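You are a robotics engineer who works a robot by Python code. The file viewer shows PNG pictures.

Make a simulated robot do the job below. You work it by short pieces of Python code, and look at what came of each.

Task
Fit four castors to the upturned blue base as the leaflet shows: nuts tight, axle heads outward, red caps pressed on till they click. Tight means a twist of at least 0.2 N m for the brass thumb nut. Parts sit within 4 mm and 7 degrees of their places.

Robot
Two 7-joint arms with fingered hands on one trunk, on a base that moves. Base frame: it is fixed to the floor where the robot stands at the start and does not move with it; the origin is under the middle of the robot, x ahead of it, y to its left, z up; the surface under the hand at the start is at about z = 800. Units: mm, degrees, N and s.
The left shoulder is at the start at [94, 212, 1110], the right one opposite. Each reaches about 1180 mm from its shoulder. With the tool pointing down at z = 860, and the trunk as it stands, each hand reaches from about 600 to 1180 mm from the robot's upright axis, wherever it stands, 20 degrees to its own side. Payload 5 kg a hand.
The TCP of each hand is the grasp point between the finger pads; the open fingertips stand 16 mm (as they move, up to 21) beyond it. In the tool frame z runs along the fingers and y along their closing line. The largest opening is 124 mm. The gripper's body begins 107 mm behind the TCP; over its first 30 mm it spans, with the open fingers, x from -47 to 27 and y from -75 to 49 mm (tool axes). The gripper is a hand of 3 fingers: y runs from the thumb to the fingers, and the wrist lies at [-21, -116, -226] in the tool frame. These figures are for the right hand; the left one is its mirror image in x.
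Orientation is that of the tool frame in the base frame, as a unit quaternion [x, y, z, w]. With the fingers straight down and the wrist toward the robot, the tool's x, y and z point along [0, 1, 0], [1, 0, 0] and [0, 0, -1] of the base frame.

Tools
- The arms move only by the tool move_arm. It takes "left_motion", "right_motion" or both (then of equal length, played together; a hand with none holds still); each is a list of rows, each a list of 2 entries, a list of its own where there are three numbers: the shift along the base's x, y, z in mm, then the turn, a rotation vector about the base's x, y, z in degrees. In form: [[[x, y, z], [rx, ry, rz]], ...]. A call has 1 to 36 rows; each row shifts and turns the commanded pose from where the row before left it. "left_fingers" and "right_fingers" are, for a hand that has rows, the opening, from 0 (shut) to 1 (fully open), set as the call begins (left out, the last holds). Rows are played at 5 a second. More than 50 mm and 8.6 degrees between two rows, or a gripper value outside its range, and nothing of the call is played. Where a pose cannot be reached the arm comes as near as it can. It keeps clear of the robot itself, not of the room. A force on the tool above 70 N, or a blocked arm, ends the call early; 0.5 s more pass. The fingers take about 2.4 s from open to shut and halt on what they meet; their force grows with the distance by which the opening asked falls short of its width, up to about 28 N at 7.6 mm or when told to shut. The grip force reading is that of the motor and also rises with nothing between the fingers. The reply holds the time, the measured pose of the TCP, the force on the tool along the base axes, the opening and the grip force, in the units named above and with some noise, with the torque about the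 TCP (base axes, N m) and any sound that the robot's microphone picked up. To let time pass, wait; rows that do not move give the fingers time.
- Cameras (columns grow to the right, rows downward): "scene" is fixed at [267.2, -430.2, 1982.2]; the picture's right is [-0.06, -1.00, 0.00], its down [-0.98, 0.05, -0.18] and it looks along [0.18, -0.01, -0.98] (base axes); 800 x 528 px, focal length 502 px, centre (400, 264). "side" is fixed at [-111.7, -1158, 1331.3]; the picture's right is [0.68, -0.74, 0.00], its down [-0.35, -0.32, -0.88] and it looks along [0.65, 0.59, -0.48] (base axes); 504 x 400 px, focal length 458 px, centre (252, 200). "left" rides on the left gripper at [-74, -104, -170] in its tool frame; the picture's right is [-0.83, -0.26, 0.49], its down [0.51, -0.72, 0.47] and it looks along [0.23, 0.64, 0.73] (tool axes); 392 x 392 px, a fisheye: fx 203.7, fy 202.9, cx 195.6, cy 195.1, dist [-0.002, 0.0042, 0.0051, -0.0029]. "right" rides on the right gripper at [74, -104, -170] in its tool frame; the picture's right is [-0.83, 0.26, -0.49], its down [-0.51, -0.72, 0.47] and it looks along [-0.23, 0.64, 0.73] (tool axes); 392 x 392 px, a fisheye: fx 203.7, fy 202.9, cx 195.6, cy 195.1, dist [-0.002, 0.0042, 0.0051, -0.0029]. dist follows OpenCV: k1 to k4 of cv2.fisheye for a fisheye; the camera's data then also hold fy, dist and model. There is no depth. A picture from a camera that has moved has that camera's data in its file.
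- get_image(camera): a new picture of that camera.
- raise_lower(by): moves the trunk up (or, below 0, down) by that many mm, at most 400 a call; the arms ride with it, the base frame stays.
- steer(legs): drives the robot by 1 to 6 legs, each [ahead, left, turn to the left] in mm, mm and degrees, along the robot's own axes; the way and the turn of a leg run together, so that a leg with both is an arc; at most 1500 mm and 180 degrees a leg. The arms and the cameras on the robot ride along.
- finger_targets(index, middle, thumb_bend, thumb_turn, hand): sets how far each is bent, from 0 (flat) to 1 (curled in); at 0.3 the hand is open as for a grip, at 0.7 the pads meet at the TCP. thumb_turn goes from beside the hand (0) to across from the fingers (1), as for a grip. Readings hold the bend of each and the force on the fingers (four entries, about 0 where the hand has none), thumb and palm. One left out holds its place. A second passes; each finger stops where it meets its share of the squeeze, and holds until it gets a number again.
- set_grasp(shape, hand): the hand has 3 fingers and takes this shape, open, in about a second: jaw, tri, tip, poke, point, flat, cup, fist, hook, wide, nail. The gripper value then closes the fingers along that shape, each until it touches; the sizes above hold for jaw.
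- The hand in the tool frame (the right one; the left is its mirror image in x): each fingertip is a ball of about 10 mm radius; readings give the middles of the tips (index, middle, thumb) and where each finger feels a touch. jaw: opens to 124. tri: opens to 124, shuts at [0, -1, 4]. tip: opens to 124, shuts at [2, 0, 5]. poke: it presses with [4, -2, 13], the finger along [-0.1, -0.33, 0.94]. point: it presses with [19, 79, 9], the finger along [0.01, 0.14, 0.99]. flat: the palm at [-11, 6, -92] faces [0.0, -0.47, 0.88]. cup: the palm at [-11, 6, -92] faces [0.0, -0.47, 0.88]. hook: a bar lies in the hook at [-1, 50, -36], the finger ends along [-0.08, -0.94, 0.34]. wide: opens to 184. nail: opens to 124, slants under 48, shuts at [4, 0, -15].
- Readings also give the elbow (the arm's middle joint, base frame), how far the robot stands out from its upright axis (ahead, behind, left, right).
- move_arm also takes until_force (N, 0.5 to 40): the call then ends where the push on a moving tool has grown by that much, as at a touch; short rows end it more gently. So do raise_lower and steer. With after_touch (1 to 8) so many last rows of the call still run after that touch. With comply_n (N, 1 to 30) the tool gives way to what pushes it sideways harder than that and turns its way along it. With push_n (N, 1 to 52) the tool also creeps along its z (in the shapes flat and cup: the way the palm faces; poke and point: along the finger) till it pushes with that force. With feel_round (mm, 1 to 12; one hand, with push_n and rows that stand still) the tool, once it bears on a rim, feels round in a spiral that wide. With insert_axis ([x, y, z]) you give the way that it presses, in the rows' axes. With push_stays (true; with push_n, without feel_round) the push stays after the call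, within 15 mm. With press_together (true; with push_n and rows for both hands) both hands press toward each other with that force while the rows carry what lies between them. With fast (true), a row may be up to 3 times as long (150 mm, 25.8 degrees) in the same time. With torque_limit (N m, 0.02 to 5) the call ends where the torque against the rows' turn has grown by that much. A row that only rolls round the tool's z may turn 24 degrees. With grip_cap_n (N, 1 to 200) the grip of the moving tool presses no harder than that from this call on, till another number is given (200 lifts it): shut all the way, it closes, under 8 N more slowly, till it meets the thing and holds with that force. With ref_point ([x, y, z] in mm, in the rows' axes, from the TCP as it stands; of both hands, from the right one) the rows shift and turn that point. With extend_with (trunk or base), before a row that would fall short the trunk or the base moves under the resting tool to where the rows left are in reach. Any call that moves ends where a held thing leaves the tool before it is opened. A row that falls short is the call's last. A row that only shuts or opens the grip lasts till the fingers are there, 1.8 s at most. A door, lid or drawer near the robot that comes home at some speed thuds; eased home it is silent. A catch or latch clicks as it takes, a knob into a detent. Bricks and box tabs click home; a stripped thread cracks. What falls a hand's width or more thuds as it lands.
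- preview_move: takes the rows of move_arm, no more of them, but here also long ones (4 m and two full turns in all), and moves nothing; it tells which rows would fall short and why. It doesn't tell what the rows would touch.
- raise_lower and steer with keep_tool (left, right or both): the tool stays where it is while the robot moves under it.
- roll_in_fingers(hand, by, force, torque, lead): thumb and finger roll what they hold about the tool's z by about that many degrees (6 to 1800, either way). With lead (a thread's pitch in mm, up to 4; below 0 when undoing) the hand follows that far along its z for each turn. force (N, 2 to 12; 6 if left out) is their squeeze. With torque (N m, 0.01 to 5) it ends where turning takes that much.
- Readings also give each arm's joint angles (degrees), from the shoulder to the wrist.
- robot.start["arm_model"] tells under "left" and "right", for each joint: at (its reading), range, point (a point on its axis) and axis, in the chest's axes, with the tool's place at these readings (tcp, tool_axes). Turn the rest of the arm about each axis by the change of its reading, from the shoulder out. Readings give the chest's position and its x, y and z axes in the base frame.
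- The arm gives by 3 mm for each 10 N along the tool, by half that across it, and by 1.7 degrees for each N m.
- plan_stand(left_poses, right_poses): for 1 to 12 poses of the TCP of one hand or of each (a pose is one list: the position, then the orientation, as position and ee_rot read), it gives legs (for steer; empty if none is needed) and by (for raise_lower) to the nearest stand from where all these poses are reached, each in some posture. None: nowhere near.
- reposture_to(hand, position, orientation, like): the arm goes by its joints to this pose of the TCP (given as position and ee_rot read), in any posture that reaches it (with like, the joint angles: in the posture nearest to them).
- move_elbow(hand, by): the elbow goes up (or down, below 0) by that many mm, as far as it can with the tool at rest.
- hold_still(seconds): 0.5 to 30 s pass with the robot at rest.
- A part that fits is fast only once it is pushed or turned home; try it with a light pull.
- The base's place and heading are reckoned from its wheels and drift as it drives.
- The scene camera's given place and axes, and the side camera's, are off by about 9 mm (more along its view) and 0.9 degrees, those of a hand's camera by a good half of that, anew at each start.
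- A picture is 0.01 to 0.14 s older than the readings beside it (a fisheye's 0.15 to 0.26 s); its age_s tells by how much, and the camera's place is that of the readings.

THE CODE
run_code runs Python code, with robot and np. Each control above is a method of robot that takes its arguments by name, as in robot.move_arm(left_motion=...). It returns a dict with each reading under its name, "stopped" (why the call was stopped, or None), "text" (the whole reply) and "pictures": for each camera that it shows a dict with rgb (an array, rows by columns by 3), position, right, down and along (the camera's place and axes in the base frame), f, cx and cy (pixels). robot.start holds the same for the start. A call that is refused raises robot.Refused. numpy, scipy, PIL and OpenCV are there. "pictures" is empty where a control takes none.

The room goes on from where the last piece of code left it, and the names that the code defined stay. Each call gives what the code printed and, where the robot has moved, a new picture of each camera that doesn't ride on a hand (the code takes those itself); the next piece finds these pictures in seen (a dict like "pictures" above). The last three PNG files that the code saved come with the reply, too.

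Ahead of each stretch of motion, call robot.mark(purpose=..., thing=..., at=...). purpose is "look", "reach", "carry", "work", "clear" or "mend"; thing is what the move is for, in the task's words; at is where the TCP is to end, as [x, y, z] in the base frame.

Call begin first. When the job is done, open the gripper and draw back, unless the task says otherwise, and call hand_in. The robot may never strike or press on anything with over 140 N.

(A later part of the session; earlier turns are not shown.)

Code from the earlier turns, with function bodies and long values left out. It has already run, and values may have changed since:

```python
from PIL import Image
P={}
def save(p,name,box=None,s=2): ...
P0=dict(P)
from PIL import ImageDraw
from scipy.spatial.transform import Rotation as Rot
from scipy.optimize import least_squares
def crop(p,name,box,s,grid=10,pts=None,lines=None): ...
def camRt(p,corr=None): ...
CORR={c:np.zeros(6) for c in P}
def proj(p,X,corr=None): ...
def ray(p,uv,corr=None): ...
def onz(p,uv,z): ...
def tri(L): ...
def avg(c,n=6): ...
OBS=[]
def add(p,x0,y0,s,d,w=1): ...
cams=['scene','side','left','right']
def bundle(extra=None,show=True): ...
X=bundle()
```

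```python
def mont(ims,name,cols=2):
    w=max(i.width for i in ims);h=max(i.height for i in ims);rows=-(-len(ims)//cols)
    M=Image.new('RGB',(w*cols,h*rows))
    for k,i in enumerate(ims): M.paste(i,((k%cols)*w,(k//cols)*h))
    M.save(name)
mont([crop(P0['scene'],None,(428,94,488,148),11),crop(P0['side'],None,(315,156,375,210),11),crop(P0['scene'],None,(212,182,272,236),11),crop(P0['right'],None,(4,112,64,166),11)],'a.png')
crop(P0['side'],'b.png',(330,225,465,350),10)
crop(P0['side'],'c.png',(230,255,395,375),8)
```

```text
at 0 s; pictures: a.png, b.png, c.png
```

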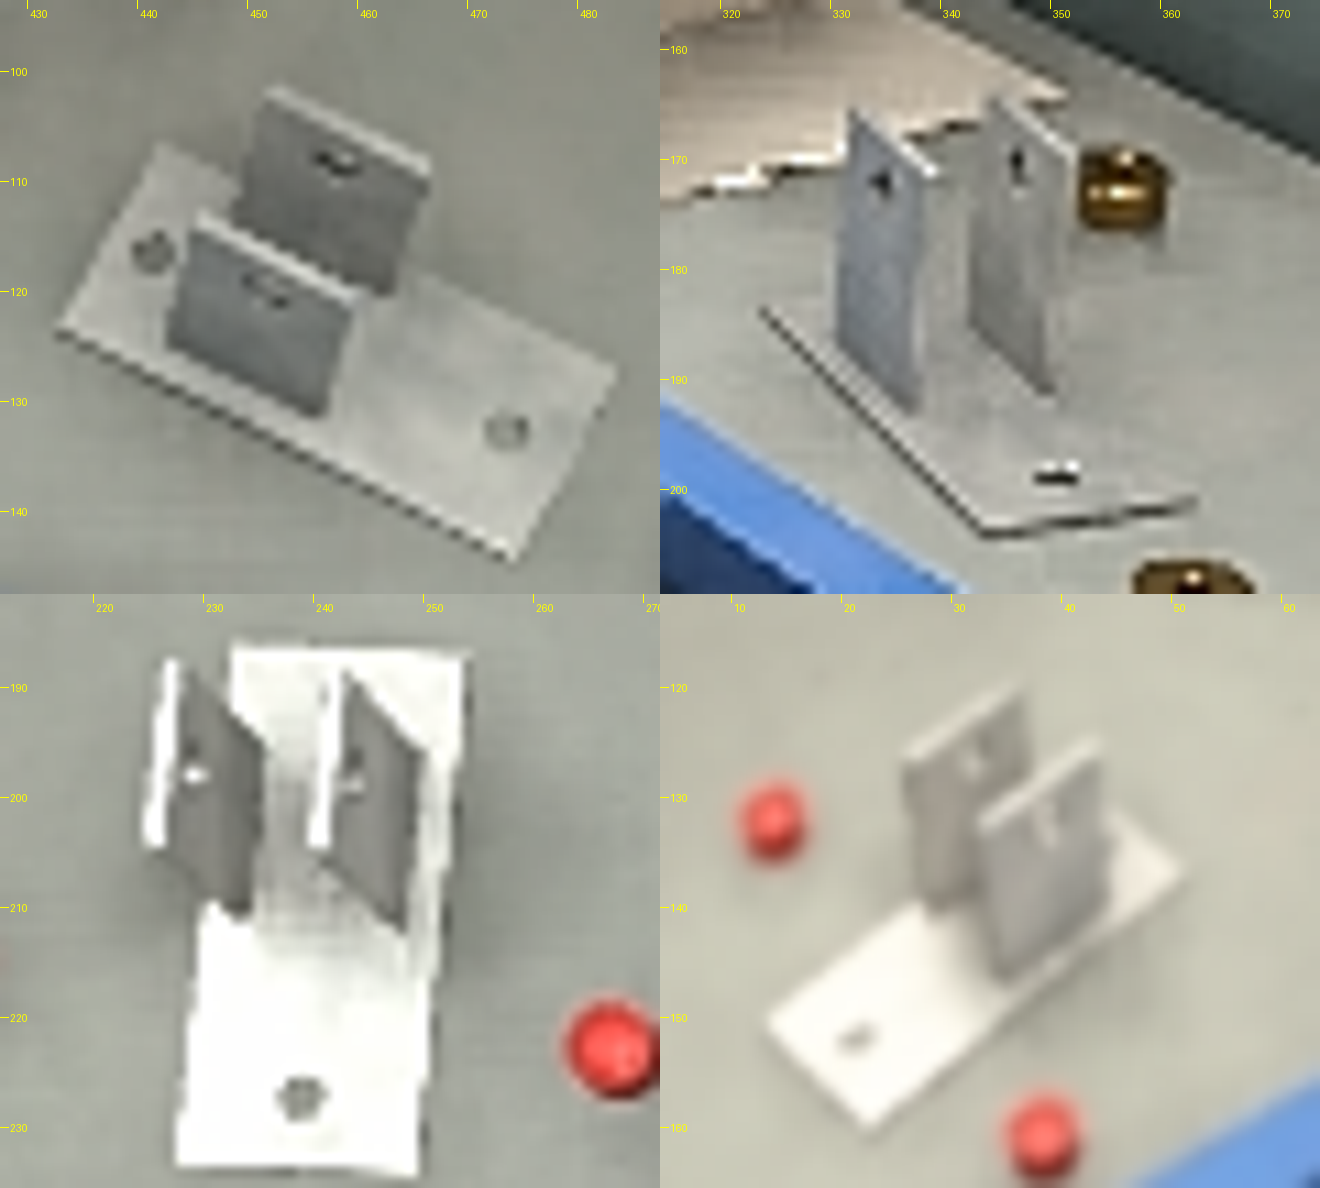

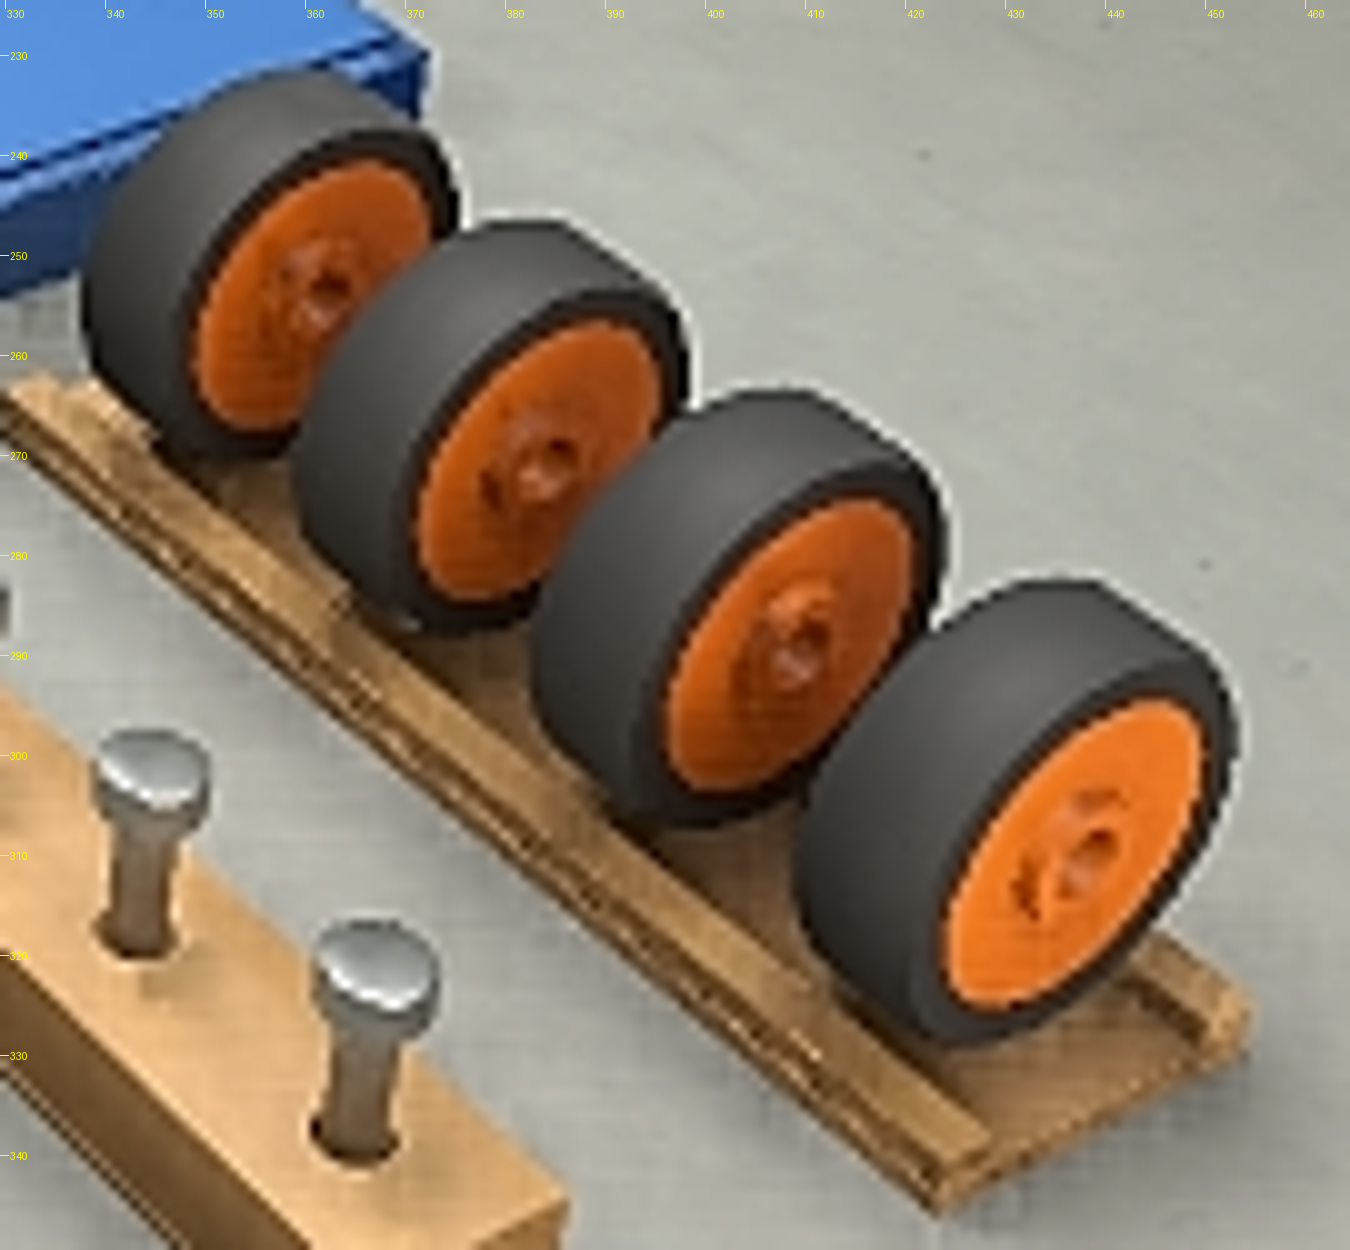

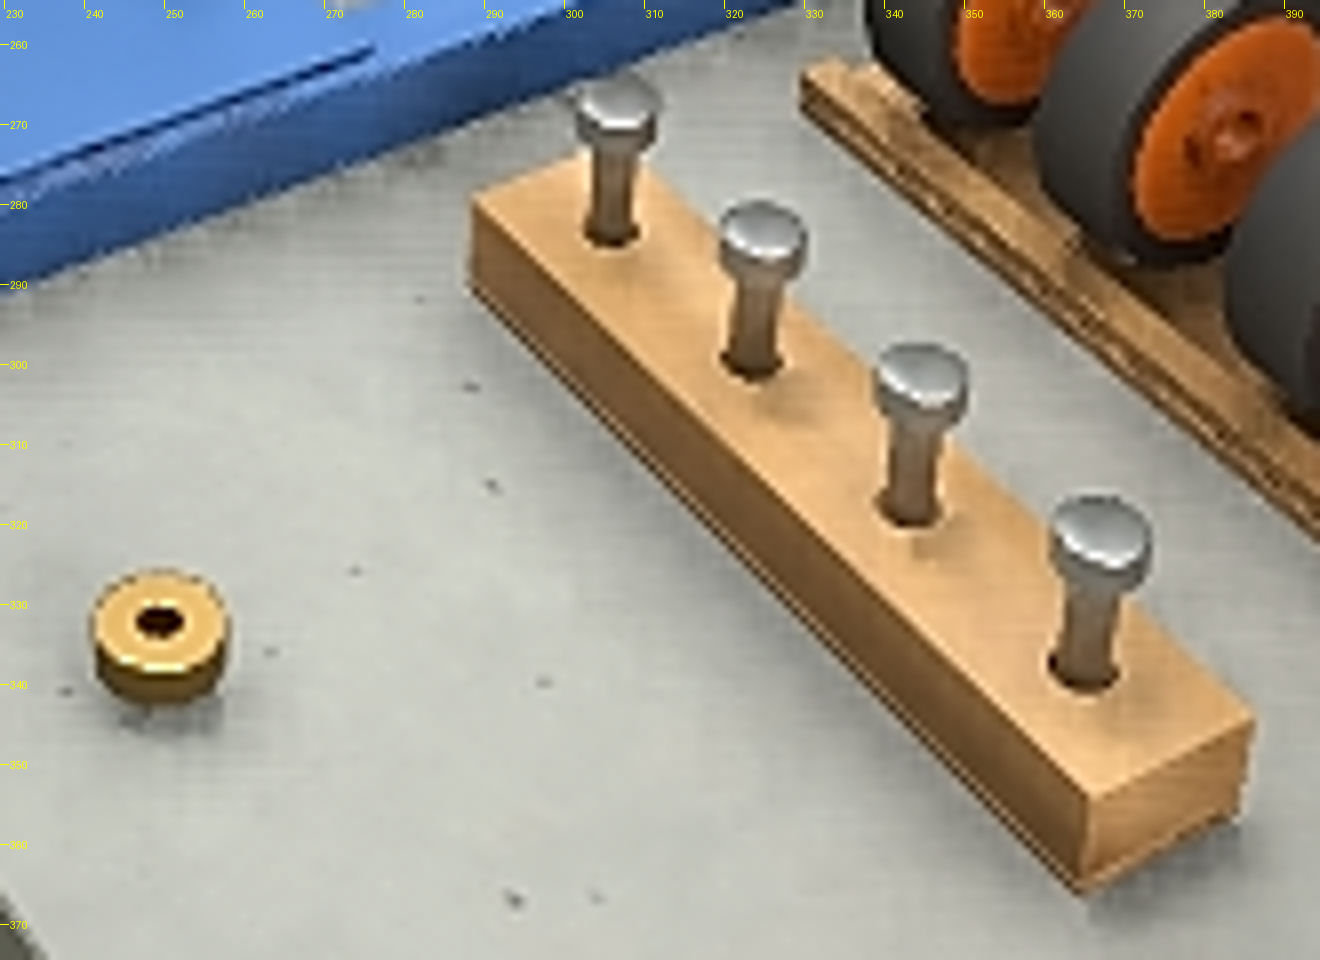

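```python
def cv(x0,y0,s,X,Y): return np.array([x0+X/s-.5,y0+Y/s-.5])
S,D=P0['scene'],P0['side']
pts={}
for n,a,b in [('n0',(197,218),(191,110)),('n1',(358,295),(273,172)),('f0',(269,92),(333,98)),('f1',(429,166),(413,158)),('hn',(266,291),(222,183)),('hf',(335,161),(357,164))]:
    pts[n]=tri([(S,cv(428,94,11,*a)),(D,cv(315,156,11,*b))])
hp=onz(S,cv(428,94,11,153,252),797.3); hs=onz(S,cv(428,94,11,506,431),797.3)
e=(hs-hp)/np.linalg.norm(hs-hp); n_=np.array([-e[1],e[0],0]); print(hp,hs,np.linalg.norm(hs-hp))
for k,v in pts.items(): print(k,(v-hp)@e,(v-hp)@n_,v[2]-797.6)
for k in ['f4a','f4b','f4c']: print(k,(X[k]-hp)@e,(X[k]-hp)@n_)
# base frame
pins=np.array([X[k] for k in ['pinFL','pinNL','pinFR','pinNR']]); C0=pins.mean(0)
uu=(X['pinFR']+X['pinNR']-X['pinFL']-X['pinNL']); vv=X['pinFL']+X['pinFR']-X['pinNL']-X['pinNR']
print(C0,np.degrees(np.arctan2(uu[1],uu[0]))+90,np.degrees(np.arctan2(vv[1],vv[0])),np.linalg.norm(uu)/2,np.linalg.norm(vv)/2)
TH=-17.72
A=np.array([np.cos(np.radians(TH)),np.sin(np.radians(TH)),0]); Lf=np.array([-A[1],A[0],0]); Z=np.array([0,0,1.])
def loc(p): return np.array([(p-C0)@A,(p-C0)@Lf,p[2]])
def glob(a,l,z): q=C0+a*A+l*Lf; q[2]=z; return q
for k in X: print(k,loc(X[k]))
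print('robot',loc(np.zeros(3)))
# wheel holes on right face from side cam / left face from right cam
def circ(c,n,r,N=40):
    n=np.array(n,float)/np.linalg.norm(n); a=np.cross(n,[0,0,1.]) if abs(n[2])<.9 else np.array([1.,0,0]); a/=np.linalg.norm(a); b=np.cross(n,a)
    t=np.linspace(0,2*np.pi,N); return c+r*(np.outer(np.cos(t),a)+np.outer(np.sin(t),b))
for uv in [(1090,800),(1080,895),(1255,715),(1240,818),(475,200),(470,288)]:
    print(uv,loc(onz(D,cv(230,255,8,*uv),795)),loc(onz(D,cv(230,255,8,*uv),819)))
crop(S,'a.png',(525,190,645,305),10)
```

```text
[ 838.72 -580.37  797.3 ] [ 791.5  -658.18  797.3 ] 91.0171156514663
n0 13.402139236292276 -19.4427406179103 61.333583797199026
n1 52.603691175721515 -18.35567164126683 62.261834033293894
f0 13.507642054711962 15.987571642219784 59.581888136776115
f1 52.34356595101203 16.538545995784354 60.97636642582677
hn 33.408336467517614 -21.339135789873186 51.37218730677864
hf 32.6754569213668 13.069228874607562 51.29922690951571
f4a -10.466145572083523 -26.483018273761356
f4b 107.4447820394647 -25.97510386271845
f4c 106.41153071871305 24.75022619820825
[ 566.99 -466.43  829.2 ] -17.820744849585196 -17.606039882951947 435.754943512543 317.61793741955665
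ax1 [ -36.02 -349.31  853.91]
ax2 [ -36.04 -399.76  854.  ]
ax3 [ -36.06 -450.12  853.74]
ax4 [ -36.12 -500.74  853.87]
bFL [192.66 273.21 818.72]
bFR [ 191.23 -272.09  818.88]
bNL [-190.93  271.4   818.53]
bNR [-191.4  -273.33  818.77]
capA [  8.64 544.87 802.41]
capB [-102.14  463.01  802.38]
capC [-159.64  559.24  802.44]
capD [-84.86 313.04 802.5 ]
f1p [217.52 551.24 797.64]
f2a [ 59.94 539.65 797.56]
f2b [ 58.71 488.04 797.6 ]
f2c [177.56 487.82 797.55]
f2p [ 70.81 514.8  797.59]
f2s [161.97 514.81 797.65]
f3a [-133.76  398.71  797.6 ]
f3b [-122.44  347.72  797.61]
f3c [ -6.17 373.25 797.52]
f3d [-18.21 424.39 797.55]
f3s [-112.19  376.93  797.61]
f4a [270.22  -9.45 797.46]
f4b [ 243.12 -124.21  797.53]
f4c [ 292.68 -135.08  797.49]
f4s [ 272.21 -113.08  797.79]
leafL [226.4  480.6  798.72]
leafR [226.79  53.07 799.23]
nutF [378.67  -8.83 808.67]
nutL [133.2  352.74 808.71]
nutN [-174.34 -392.4   808.5 ]
nutR [ 249.58 -180.18  808.86]
pinFL [159.41 218.36 829.09]
pinFR [ 158.2  -217.72  829.18]
pinNL [-158.65  217.4   829.24]
pinNR [-158.97 -218.03  829.3 ]
studFL [ 68.13 218.36 843.7 ]
studFR [  67.74 -217.46  843.54]
studNL [-67.79 217.76 843.77]
tabNL [-225.78  603.74  800.72]
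robot [-682.05  271.73    0.  ]
(1090, 800) [ -38.12 -509.48  795.  ] [ -55.98 -525.33  819.  ]
(1080, 895) [ -55.36 -525.83  795.  ] [ -72.45 -540.94  819.  ]
(1255, 715) [   4.42 -509.22  795.  ] [ -15.36 -525.08  819.  ]
(1240, 818) [ -16.75 -526.98  795.  ] [ -35.58 -542.04  819.  ]
(475, 200) [ -36.72 -298.96  795.  ] [ -54.65 -324.27  819.  ]
(470, 288) [ -55.55 -324.97  795.  ] [ -72.63 -349.1   819.  ]
at 0 s; pictures: a.png
```

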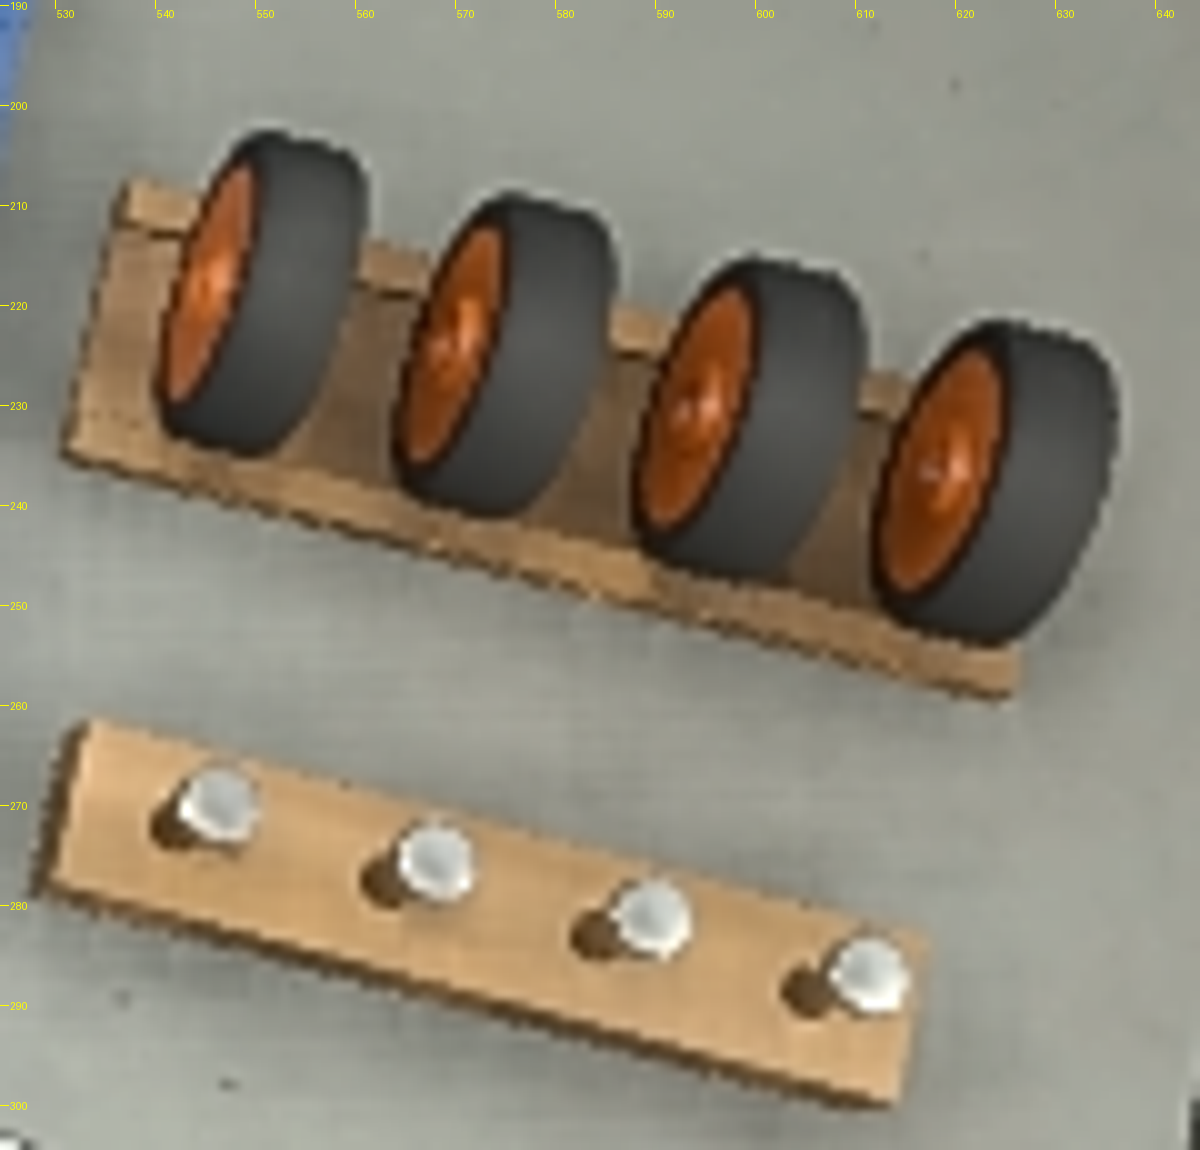

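```python
WR=[]
for a,b in zip([(328,290),(553,461),(805,645),(1092,855)],[(210,286),(452,345),(695,408),(940,470)]):
    def f(x): return np.r_[proj(D,glob(x[0],x[1]-14,x[2]))-cv(330,225,10,*a),proj(S,glob(x[0],x[1]+12,x[2]))-cv(525,190,10,*b)]
    s=least_squares(f,[80,-400,840]); print(s.x,s.fun); WR.append(s.x)
def wheel_lines(p,c,n=Lf):
    L=[]
    for h in(-12,12): L.append(proj(p,circ(c+h*n,n,37.5)))
    L.append(proj(p,circ(c-14.5*n,n,5.5)));L.append(proj(p,circ(c-14.5*n,n,11)))
    return L
def all_l(p):
    L=sum([wheel_lines(p,glob(*w)) for w in WR],[])
    for k in ['ax1','ax2','ax3','ax4']:
        L+= [proj(p,circ(X[k],Z,9)),proj(p,circ(X[k]-7*Z,Z,9)),proj(p,circ(X[k]-35*Z,Z,5))]
    for k in ['nutN','nutR']:
        L+= [proj(p,circ(X[k],Z,13)),proj(p,circ(X[k]-12*Z,Z,13)),proj(p,circ(X[k],Z,4))]
    return L
crop(S,'a.png',(525,190,645,305),10,lines=all_l(S))
crop(D,'b.png',(230,225,465,350),6,lines=all_l(D))
mont([crop(P0['left'],None,(310,255,340,285),20),crop(P0['left'],None,(203,236,233,266),20),crop(P0['right'],None,(24,146,54,176),20),crop(P0['side'],None,(145,122,175,152),20)],'c.png')
```

```text
[  88.61 -337.95  841.36] [-0.36  0.13  0.32 -0.35]
[  89.29 -396.09  839.73] [-0.12  0.05  0.12 -0.12]
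[  89.14 -454.41  839.75] [-0.1   0.04  0.11 -0.11]
[  89.48 -513.11  839.27] [-0.07  0.03  0.08 -0.08]
at 0 s; pictures: a.png, b.png, c.png
```

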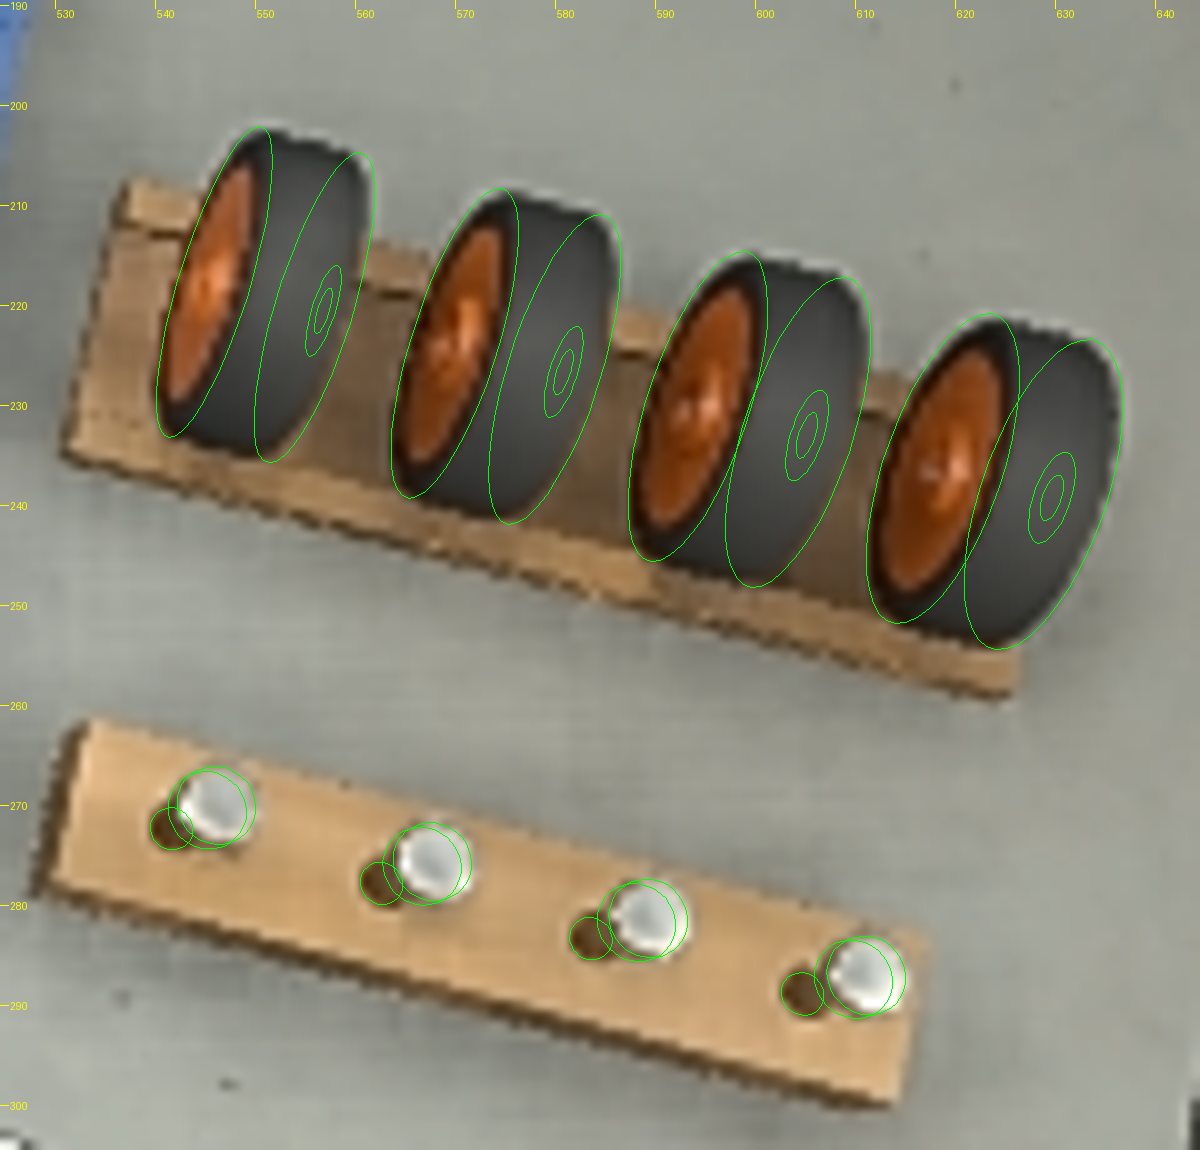

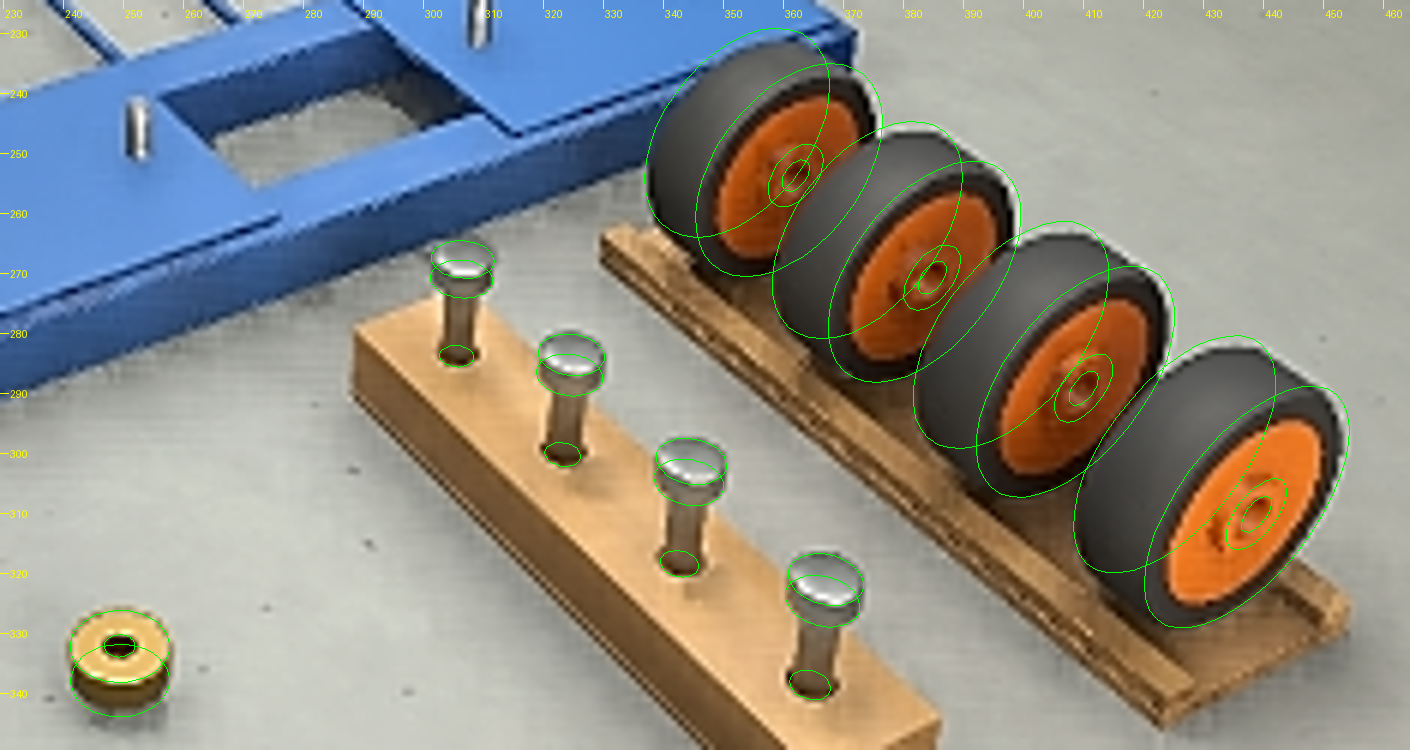

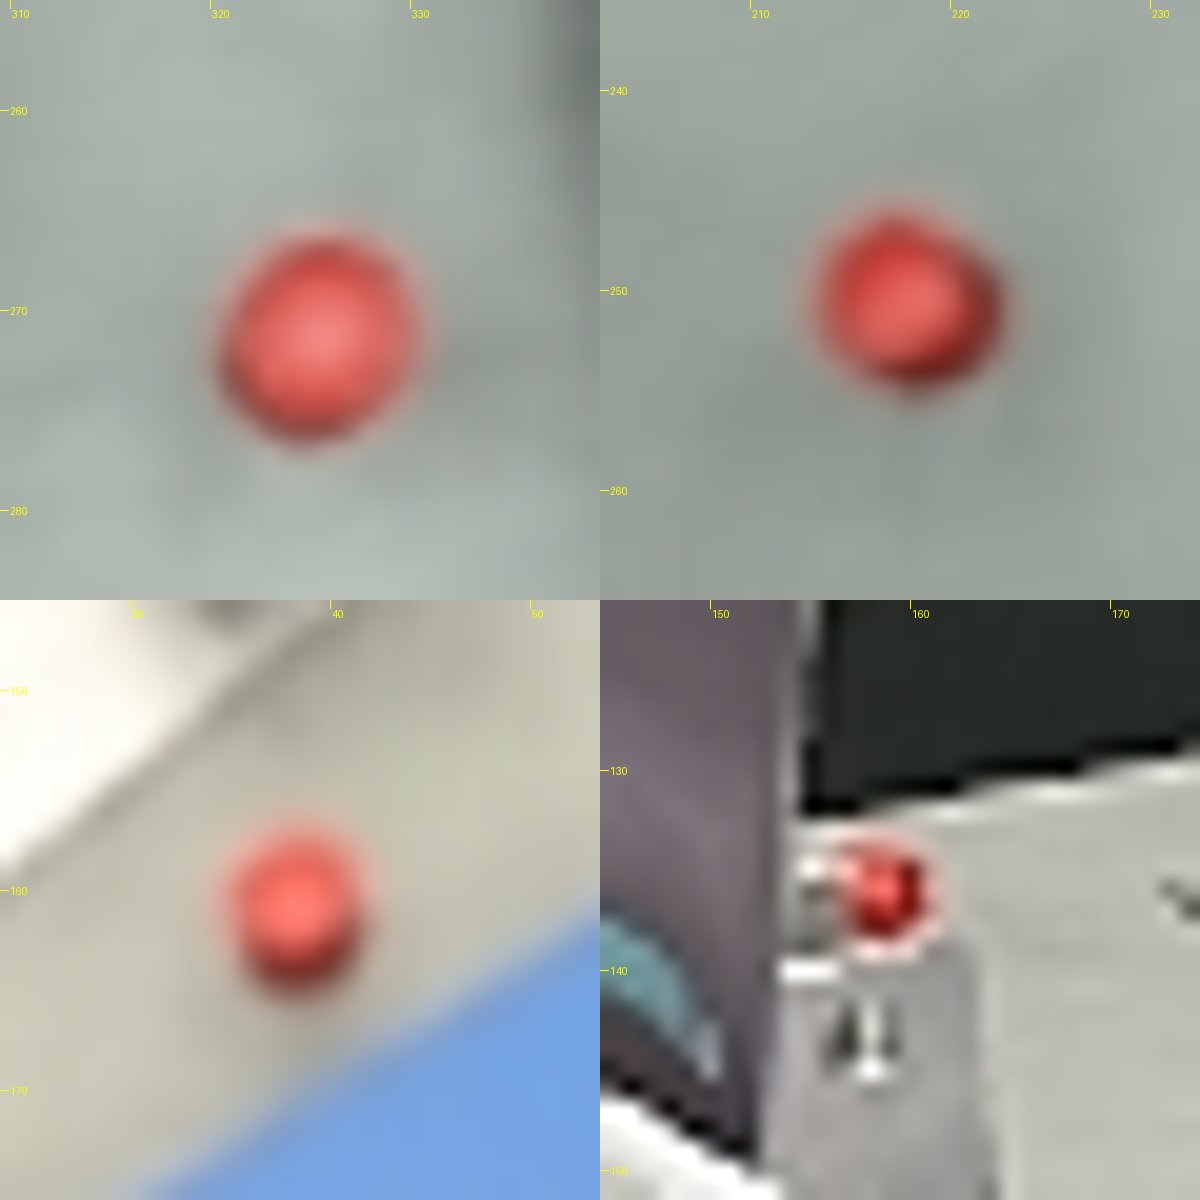

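```python
AM=robot.start['arm_model']
def fk(h,q):
    m=AM[h]; R=np.eye(3); t=np.zeros(3); pts=[]; axs=[]
    for i in range(7):
        p=np.array(m['point'][i]); a=np.array(m['axis'][i]); a=a/np.linalg.norm(a)
        pts.append(R@p+t); axs.append(R@a)
        Ri=Rot.from_rotvec(a*np.radians(q[i]-m['at'][i])).as_matrix()
        t=R@(p-Ri@p)+t; R=R@Ri
    return R@np.array(m['tcp'])+t, R@np.array(m['tool_axes']).T, np.array(pts), np.array(axs)
CH0=np.array([77.5+1.2,0.5,1121.2]); CR0=np.array(robot.start['chest axes']).T
def Rz(d): return Rot.from_euler('z',d,degrees=True).as_matrix()
def Rax(a,d): a=np.array(a,float); return Rot.from_rotvec(a/np.linalg.norm(a)*np.radians(d)).as_matrix()
RD=np.array([Lf,A,-Z]).T
def down(yaw=0): return Rz(yaw)@RD
def ik(h,p,R,stand,q0=None,n=12,seed=0):
    cp,cR=stand; pl=cR.T@(p-cp); Rl=cR.T@R
    lo,hi=np.array(AM[h]['range']).T; rng=np.random.default_rng(seed); out=[]
    def f(q):
        t,Rr,pts,_=fk(h,q)
        return np.r_[(t-pl),Rot.from_matrix(Rr@Rl.T).as_rotvec()*200,0.5*((q-(lo+hi)/2)/((hi-lo)/2))**4]
    for k in range(n):
        s0=np.clip(q0,lo+1,hi-1) if (k==0 and q0 is not None) else rng.uniform(lo*.8+hi*.2,lo*.2+hi*.8)
        s=least_squares(f,s0,bounds=(lo,hi),max_nfev=60)
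        e=np.linalg.norm(s.fun[:6]); pts=fk(h,s.x)[2]@cR.T+cp
        out.append((e,np.min(np.minimum(s.x-lo,hi-s.x)),s.x,pts))
    return sorted(out,key=lambda o:(o[0]>1,-o[1] if o[0]<=1 else o[0]))
def stand_at(a,l,dh=0):
    o=glob(a,l,0); Rr=Rz(TH+dh); return o+Rr@CH0, Rr@CR0
def horiz(h,roll):
    s=1 if h=='left' else -1
    R=Rax(A,-90*s)@RD
    return Rax(Lf,roll)@R
print(horiz('left',40).T@np.array([A,Lf,Z]).T, horiz('right',40).T@np.array([A,Lf,Z]).T)
poses=[('left','f1',glob(250,551,840),down(-90)),('left','fFL',glob(126,218,870),down(-90)),('left','fNL',glob(-126,218,870),down(-90)),('left','fNR',glob(-126,-218,870),down(-90)),
('right','fFR',glob(126,-218,870),down(90)),('right','f4',glob(285,-57,840),down(166)),('right','f4b',glob(285,-57,840),down(-14)),('right','nutF',glob(379,-9,805),down(20)),('right','nutN',glob(-174,-392,805),down(20)),('right','nNL',glob(-68,218,840),down(90)),('right','nNR',glob(-68,-218,840),down(90)),
('right','w1',glob(89,-338,840),down(0)),('right','wFL',glob(126,218,875),down(0)),('right','wNL',glob(-126,218,875),down(0)),('left','w2',glob(89,-396,840),down(0)),('left','w4',glob(89,-513,840),down(0)),('left','wNR',glob(-126,-218,875),down(0)),
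('left','ax',glob(-36,-450,850),down(-40)),('left','aFL',glob(126,245,875),horiz('left',40)),('left','aNL',glob(-126,245,875),horiz('left',40)),('left','cFR',glob(126,-185,875),horiz('left',40)),('left','cNR',glob(-126,-185,875),horiz('left',40)),('right','capB',glob(-102,463,805),down(40))]
import time
t0=time.time()
st=stand_at(-740,0)
for h,n,p,R in poses:
    o=ik(h,p,R,st,q0=[70,40,0,90,0,-60,0],n=4)[0]
    print(h,n,round(o[0],1),round(o[1]),o[2].round(),'elbow',loc(o[3][3]).round(),'wrist',loc(o[3][5]).round())
print(time.time()-t0)
```

```text
[[-0.64  0.   -0.77]
 [ 0.77  0.   -0.64]
 [-0.   -1.   -0.  ]] [[ 0.64  0.    0.77]
 [ 0.77  0.   -0.64]
 [-0.    1.   -0.  ]]
left f1 62.8 7 [122.  31. -76.   9. -69.  88.  69.] elbow [-216.  427. 1092.] wrist [ 180.  624. 1076.]
left fFL 0.0 40 [121.  41. -85.  68. -60.  75. 113.] elbow [-263.  501. 1086.] wrist [ 147.  334. 1096.]
left fNL 0.0 29 [116.  67. -81. 115. -67.  65. 133.] elbow [-426.  638. 1081.] wrist [-105.  334. 1096.]
left fNR 0.0 39 [105.  16. -69. 104.  79. -72.  -8.] elbow [-199.  309.  961.] wrist [-105. -102. 1095.]
right fFR 0.0 39 [121.  41. -85.  68. -60.  76. 113.] elbow [-263. -500. 1086.] wrist [ 147. -334. 1095.]
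right f4 86.1 7 [ 123.   -4.  -77.    9.   92. -104. -152.] elbow [-170. -146. 1100.] wrist [ 269.  -85. 1092.]
right f4b 0.0 39 [113.  17. -72.  61.  42. -76.  58.] elbow [-185. -315. 1024.] wrist [ 167.  -50. 1065.]
right nutF 9.5 7 [116.  -6. -39.   9.  43. -50. -10.] elbow [-173. -138. 1067.] wrist [ 263.  -70. 1027.]
right nutN 0.0 13 [ 55.  97. -35. 131.  67. -40.  29.] elbow [-629. -689. 1153.] wrist [-275. -452. 1030.]
right nNL 0.0 37 [104.  14. -68.  95.  80. -71. -17.] elbow [-201. -297.  950.] wrist [ -47.  102. 1065.]
right nNR 0.0 38 [115.  62. -82. 106. -67.  65. 128.] elbow [-389. -615. 1068.] wrist [ -47. -334. 1065.]
right w1 0.0 42 [116.  62. -83. 102.  60. -62.  47.] elbow [-389. -615. 1073.] wrist [ -27. -359. 1065.]
right wFL 0.0 27 [ 129.    4.  -97.   75. -120.   74. -102.] elbow [-166. -208. 1142.] wrist [  10.  197. 1101.]
right wNL 0.0 24 [133.   7. -98. 112.  59. -91. 107.] elbow [-170. -235. 1170.] wrist [-242.  197. 1100.]
left w2 0.0 5 [120. -18. -89.  54.  50. -78.  75.] elbow [-202.   32. 1075.] wrist [ -27. -375. 1066.]
left w4 50.4 0 [ 119.  -23.  -90.   49. -133.   67. -101.] elbow [-221.   -8. 1069.] wrist [ -50. -416. 1052.]
left wNR 0.0 26 [ 135.    7. -100.  112.   60.  -89.  108.] elbow [-172.  232. 1187.] wrist [-242. -197. 1101.]
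left ax 0.0 11 [120. -12. -88.  73.  57. -66.  51.] elbow [-186.   77. 1071.] wrist [-111. -359. 1076.]
left aFL 0.0 56 [  72.   45.  -25.   83.  -76.   59. -113.] elbow [-406.  537.  849.] wrist [ 24. 470. 933.]
left aNL 0.0 24 [ 32.  40.  13. 120.  94. -69.  79.] elbow [-627.  525.  747.] wrist [-228.  471.  933.]
left cFR 0.0 49 [ 97.  26. -71.  88.  72. -28. 117.] elbow [-246.  391.  912.] wrist [ 24.  41. 933.]
left cNR 0.0 18 [ 73.  31. -58. 126.  35. -47. 142.] elbow [-369.  434.  787.] wrist [-228.   41.  933.]
right capB 0.0 10 [114. -13. -89.  80.  49. -70.  57.] elbow [-194.  -70. 1025.] wrist [-177.  372. 1030.]
17.74615716934204
at 0 s; pictures: none, as the robot has not moved
```

```python
for i in range(4):
    r=robot.get_image(camera='left'); p=r['pictures']['left']; print(p['position'],np.round(p['along'],4).tolist(),r['taken'])
print(r['text'])
print(robot.start['left_position'],robot.start['left_ee_rot'])
def Q(R): return Rot.from_matrix(R).as_quat()
def rowto(p0,R0,p1,R1): return [list(map(float,p1-p0)),list(map(float,np.degrees(Rot.from_matrix(R1@R0.T).as_rotvec())))]
pl=np.array(robot.start['left_position']); Rl=Rot.from_quat(robot.start['left_ee_rot']).as_matrix()
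pr=np.array(robot.start['right_position']); Rr=Rot.from_quat(robot.start['right_ee_rot']).as_matrix()
def prev(h,p,R,wps):
    rows=[]
    for p1,R1 in wps: rows.append(rowto(p,R,p1,R1)); p,R=p1,R1
    r=robot.preview_move(**{h+'_motion':rows}); return r
r=prev('left',pl,Rl,[(glob(-55,389,920),down(-78)),(glob(-55,389,845),down(-78)),(glob(-55,389,930),down(-78)),(glob(126,218,930),down(-90)),(glob(126,218,870),down(-90)),(glob(250,551,930),down(-90)),(glob(250,551,845),down(-90)),(glob(-126,218,930),down(-90)),(glob(-126,218,870),down(-90))])
print(r)
r=prev('right',pr,Rr,[(glob(104,515,940),down(90)),(glob(104,515,845),down(90)),(glob(104,515,940),down(90)),(glob(-126,-218,930),down(90)),(glob(-126,-218,870),down(90)),(glob(285,-57,930),down(-14)),(glob(285,-57,845),down(-14)),(glob(126,-218,930),down(-90)),(glob(126,-218,870),down(-90))])
print(r['text'])
r=prev('right',pr,Rr,[(glob(285,-57,930),down(80)),(glob(285,-57,930),down(166)),(glob(285,-57,845),down(166)),(glob(126,-218,930),down(90)),(glob(126,-218,870),down(90))])
print(r['text'])
```

```text
[ 551.1  -83.5 1235.4] [0.6411, 0.2313, -0.7317] 
[ 551.1  -83.5 1235.4] [0.6411, 0.2313, -0.7317] 
[ 551.1  -83.5 1235.4] [0.6411, 0.2313, -0.7317] 
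[ 551.1  -83.5 1235.4] [0.6411, 0.2313, -0.7317] 
taken
[656.2, -10.3, 1065.4] [0.707, 0.707, 0.001, 0.001]
{'stopped': None, 'text': 'left hand would fall short: row 6, 7 (row 6: the arm is stretched; short by 38.0 mm and 0.0 degrees; another posture of the arm reaches the last pose; with extend_with the robot looks for a place from which the rows are in reach)\nleft fingertips at the last pose, as now bent (base frame): [[482.0, -285.0, 866.0], [506.0, -294.0, 865.0], [535.0, -152.0, 868.0]]', 'left hand would fall short': 'row 6, 7 (row 6: the arm is stretched; short by 38.0 mm and 0.0 degrees; another posture of the arm reaches the last pose; with extend_with the robot looks for a place from which the rows are in reach)', 'left fingertips at the last pose, as now bent (base frame)': [[482.0, -285.0, 866.0], [506.0, -294.0, 865.0], [535.0, -152.0, 868.0]], 'pictures': {}}
every row is in reach
right fingertips at the last pose, as now bent (base frame): [[608.0, -782.0, 867.0], [584.0, -775.0, 866.0], [643.0, -643.0, 869.0]]
right hand would fall short: row 2, 3, 4 (row 2: joint 6 at its end (1 is at the shoulder); short by 1.0 mm and 46.0 degrees; another posture of the arm reaches the last pose; with extend_with the robot looks for a place from which the rows are in reach)
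right fingertips at the last pose, as now bent (base frame): [[634.0, -641.0, 867.0], [658.0, -648.0, 866.0], [599.0, -780.0, 869.0]]
at 0 s; pictures: scene, side
```

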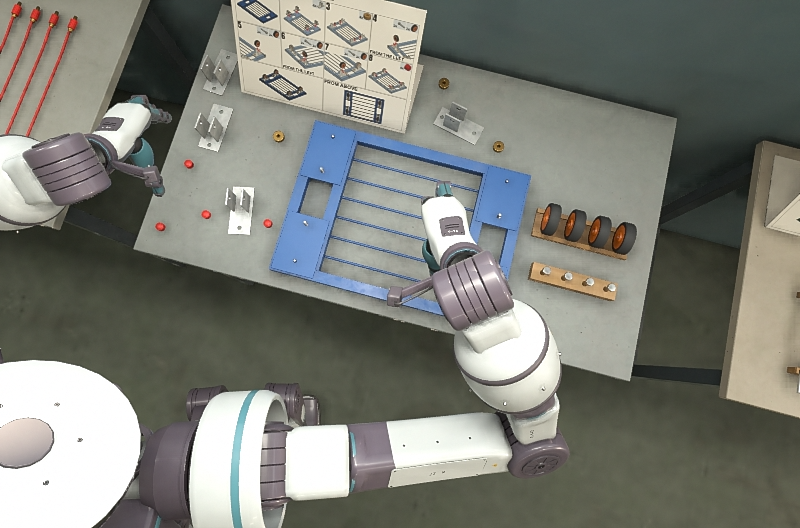

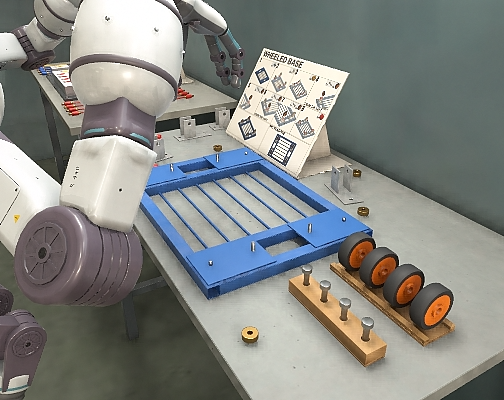

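```python
tl=tri([(P0['left'],np.array([473,180])/2.5-.5),(P0['right'],np.array([360,83])/2.5-.5),(D,np.array([263,48]))]); tr=tri([(P0['left'],np.array([855,53])/2.5-.5),(P0['right'],np.array([588,256])/2.5-.5),(S,np.array([426.5,10.5]))])
print('leaflet top',loc(tl),loc(tr))
ZT=795.
def fork_pts(pin,ang,z):
    e=Rz(ang)@A; n=Rz(ang)@Lf; o=np.array([pin[0],pin[1],z]); return lambda a,b,c=0: o+a*e+b*n+c*Z
def fork_lines(p,F):
    L=[[F(-11,-26),F(107,-26),F(107,26),F(-11,26),F(-11,-26)]]
    for s in(-1,1):
        L.append([F(13,s*19.5,62),F(53,s*19.5,62),F(53,s*15.5,62),F(13,s*15.5,62),F(13,s*19.5,62),F(13,s*19.5,0),F(53,s*19.5,0),F(53,s*19.5,62)])
        L.append(circ(F(33,s*19.5,51),F(0,1)-F(0,0),5.5))
    L+=[circ(F(0,0),Z,5),circ(F(91,0),Z,5)]
    out=[]
    for l in L:
        l=np.array(l); l=np.concatenate([np.linspace(l[i],l[i+1],6) for i in range(len(l)-1)]); out.append(proj(p,l))
    return out
FK={}
def fitfork(obs,x0,z=797.6):
    def f(x):
        F=fork_pts(x[:2],x[2],z); return np.concatenate([proj(p,F(*m))-uv for p,m,uv in obs])
    s=least_squares(f,x0); return s.x,np.abs(s.fun).max()
mod={'f2':dict(f2p=(0,0),f2s=(91,0),f2a=(-11,26),f2b=(-11,-26),f2c=(107,-26)),'f3':dict(f3s=(91,0),f3a=(107,-26),f3b=(107,26),f3c=(-11,26),f3d=(-11,-26)),'f4':dict(f4s=(91,0),f4a=(-11,-26),f4b=(107,-26),f4c=(107,26))}
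for k,x0 in [('f2',[791,2,0]),('f3',[665,-82,192]),('f4',[838,-580,-104])]:
    FK[k],e=fitfork([(o[0],mod[k][o[1]],o[2]) for o in OBS if o[1] in mod[k]],x0); print(k,FK[k],e)
FK['f1'],e=fitfork([(S,(0,0),cv(130,20,5,420,342)),(S,(91,0),cv(130,20,5,490,185)),(S,(-11,26),cv(130,20,5,366,346)),(S,(-11,-26),cv(130,20,5,461,377)),(S,(107,26),cv(130,20,5,457,146))],[942,-7,0]); print(FK['f1'],e)
for k in FK: print(k,'cheek centre',loc(fork_pts(FK[k][:2],FK[k][2],797.6)(33,0)))
crop(S,'a.png',(180,40,290,245),6,lines=sum([fork_lines(S,fork_pts(v[:2],v[2],797.6)) for v in FK.values()],[]))
crop(P0['left'],'b.png',(190,140,330,310),7,lines=sum([fork_lines(P0['left'],fork_pts(v[:2],v[2],797.6)) for v in FK.values()],[]))

from scipy.spatial.transform import Slerp
from scipy.ndimage import gaussian_filter1d
last=dict(robot.start); CMD={}
def meas(h,r=None):
    r=r or last; return np.array(r[h+'_position'],float),Rot.from_quat(r[h+'_ee_rot']).as_matrix()
for h in('left','right'): CMD[h]=meas(h)
def mkpath(p0,R0,wps,v=42,w=8,sm=0.9,n=None):
    Ps=[p0]+[np.array(x[0],float) for x in wps]; Rs=[R0]+[x[1] for x in wps]
    T=[0]
    for i in range(len(wps)):
        vi=wps[i][2] if len(wps[i])>2 else v
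        T.append(T[-1]+max(np.linalg.norm(Ps[i+1]-Ps[i])/vi,np.degrees(Rot.from_matrix(Rs[i+1]@Rs[i].T).magnitude())/w,1e-3))
    T=np.array(T); pad=2*sm if T[-1]>2 else 0
    tt=np.linspace(-pad-3,T[-1]+pad+3,600); tc=np.clip(tt,0,T[-1])
    pp=np.array([np.interp(tc,T,[q[k] for q in Ps]) for k in range(3)]).T
    qq=Slerp(T,Rot.from_matrix(Rs))(tc).as_quat()
    for i in range(1,len(qq)):
        if qq[i]@qq[i-1]<0: qq[i]*=-1
    if pad:
        sg=sm/(tt[1]-tt[0])*.6; pp=gaussian_filter1d(pp,sg,axis=0,mode='nearest'); qq=gaussian_filter1d(qq,sg,axis=0,mode='nearest')
    t0,t1=-pad*.5,T[-1]+pad*.5; N=max(int(np.ceil(t1-t0)),1); N=max(N,n or 0)
    ts=np.linspace(t0,t1,N+1)[1:]
    out=[(np.array([np.interp(t,tt,pp[:,k]) for k in range(3)]),Rot.from_quat([np.interp(t,tt,qq[:,k]) for k in range(4)]).as_matrix()) for t in ts]
    out[-1]=(Ps[-1],Rs[-1]); return out
def torows(p,R,path):
    rows=[]
    for p1,R1 in path: rows.append(rowto(p,R,p1,R1)); p,R=p1,R1
    return rows
def show(r,hs=('left','right')):
    print('t',r.get('time'),'stopped:',r.get('stopped'),{k:v for k,v in r.items() if not k.startswith(('left_','right_')) and k not in('text','pictures','time','stopped','trunk travel left (down, up)','robot x, y, heading','stands out','chest position','chest axes')})
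    for h in hs:
        p,R=meas(h,r); print(h,'loc',loc(p),'err',np.array([A,Lf,Z])@(p-CMD[h][0]),np.degrees(Rot.from_matrix(R@CMD[h][1].T).as_rotvec()),'F',np.array([A,Lf,Z])@np.array(r[h+'_ft_force']),'M',np.array([A,Lf,Z])@np.array(r[h+'_moment']),'w',r[h+'_gripper_width'],'gf',r[h+'_finger_force'])
        print('   q',r[h+'_joint angles'],'elbow',loc(np.array(r[h+'_elbow'])).round(),'tips',r[h+'_fingertips'],'ff',r[h+'_finger forces'],{k:v for k,v in r.items() if k.startswith(h+'_') and k[len(h)+1:] not in('position','ee_rot','ft_force','moment','gripper_width','finger_force','shape','bend','finger forces','fingertips','joint angles','elbow')})
def upd(r):
    global last
    if 'left_position' in r: last=r
    return r
def go(left=None,right=None,lf=None,rf=None,quiet=False,dry=False,hold=0,sm=.9,v=42,n=None,**kw):
    W={h:w for h,w in(('left',left),('right',right)) if w is not None}
    paths={h:mkpath(*CMD[h],w,sm=sm,v=v,n=n) for h,w in W.items()}; N=max(len(p) for p in paths.values())
    paths={h:mkpath(*CMD[h],w,sm=sm,v=v,n=N) for h,w in W.items()}
    paths={h:p+[p[-1]]*hold for h,p in paths.items()}; N+=hold
    rows={h:torows(*CMD[h],paths[h]) for h in W}
    if dry:
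        k=max(1,-(-N//36)); rr={h+'_motion':torows(*CMD[h],paths[h][::-1][::k][::-1]) for h in W}
        print(N,'rows;',robot.preview_move(**rr)['text'].split('fingertips')[0]); return paths
    for i in range(0,N,36):
        a={h+'_motion':rows[h][i:i+36] for h in W}
        if lf is not None: a['left_fingers']=float(lf)
        if rf is not None: a['right_fingers']=float(rf)
        r=upd(robot.move_arm(**a,**kw))
        free=r['stopped'] or any(k in kw for k in('push_n','comply_n'))
        for h in W: CMD[h]=meas(h) if free else paths[h][min(i+35,N-1)]
        if r['stopped']: break
    if not quiet: show(r,tuple(W))
    return r
def mark(purpose,thing,at): robot.mark(purpose=purpose,thing=thing,at=[float(x) for x in at])
go(left=[(glob(104,515,940),down(-90)),(glob(104,515,850),down(-90)),(glob(104,515,940),down(-90)),(glob(-126,-218,940),down(-90)),(glob(-126,-218,870),down(-90))],dry=True)
Rt=Rax(Lf,-15)@down(-92)
print(Rt.T@A)
go(left=[(glob(200,549,930),Rt),(glob(250,549,845),Rt),(glob(230,549,930),Rt),(glob(-126,218,940),Rt),(glob(-126,218,870),Rt)],dry=True);
```

```text
leaflet top [ 374.81  479.94 1062.58] [ 377.01   52.63 1061.34]
f2 [790.76   1.94  -0.09] 0.622064221453968
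f3 [665.43 -81.77 192.47] 0.49260362178955575
f4 [ 838.16 -579.82 -103.34] 0.6424910912683117
[941.54  -7.9   -4.38] 0.46091735838496106
f2 cheek centre [103.6 514.2 797.6]
f3 cheek centre [-55.53 389.25 797.6 ]
f4 cheek centre [285.21 -57.59 797.6 ]
f1 cheek centre [250.13 548.26 797.6 ]
40 rows; left hand would fall short: row 18, 19, 20 (row 18: the arm would meet the other arm; short by 62.0 mm and 0.0 degrees; no clear posture reaches the last pose from here; it does with the base 0.0 mm ahead and -100.0 to the left; it does with the tool turned by [-29.0, 9.0, 0.0] degrees about the base axes; with extend_with the robot looks for a place from which the rows are in reach)
left 
[ 0.97 -0.03  0.26]
34 rows; every row is in reach
left
at 0 s; pictures: scene, side, a.png, b.png
```

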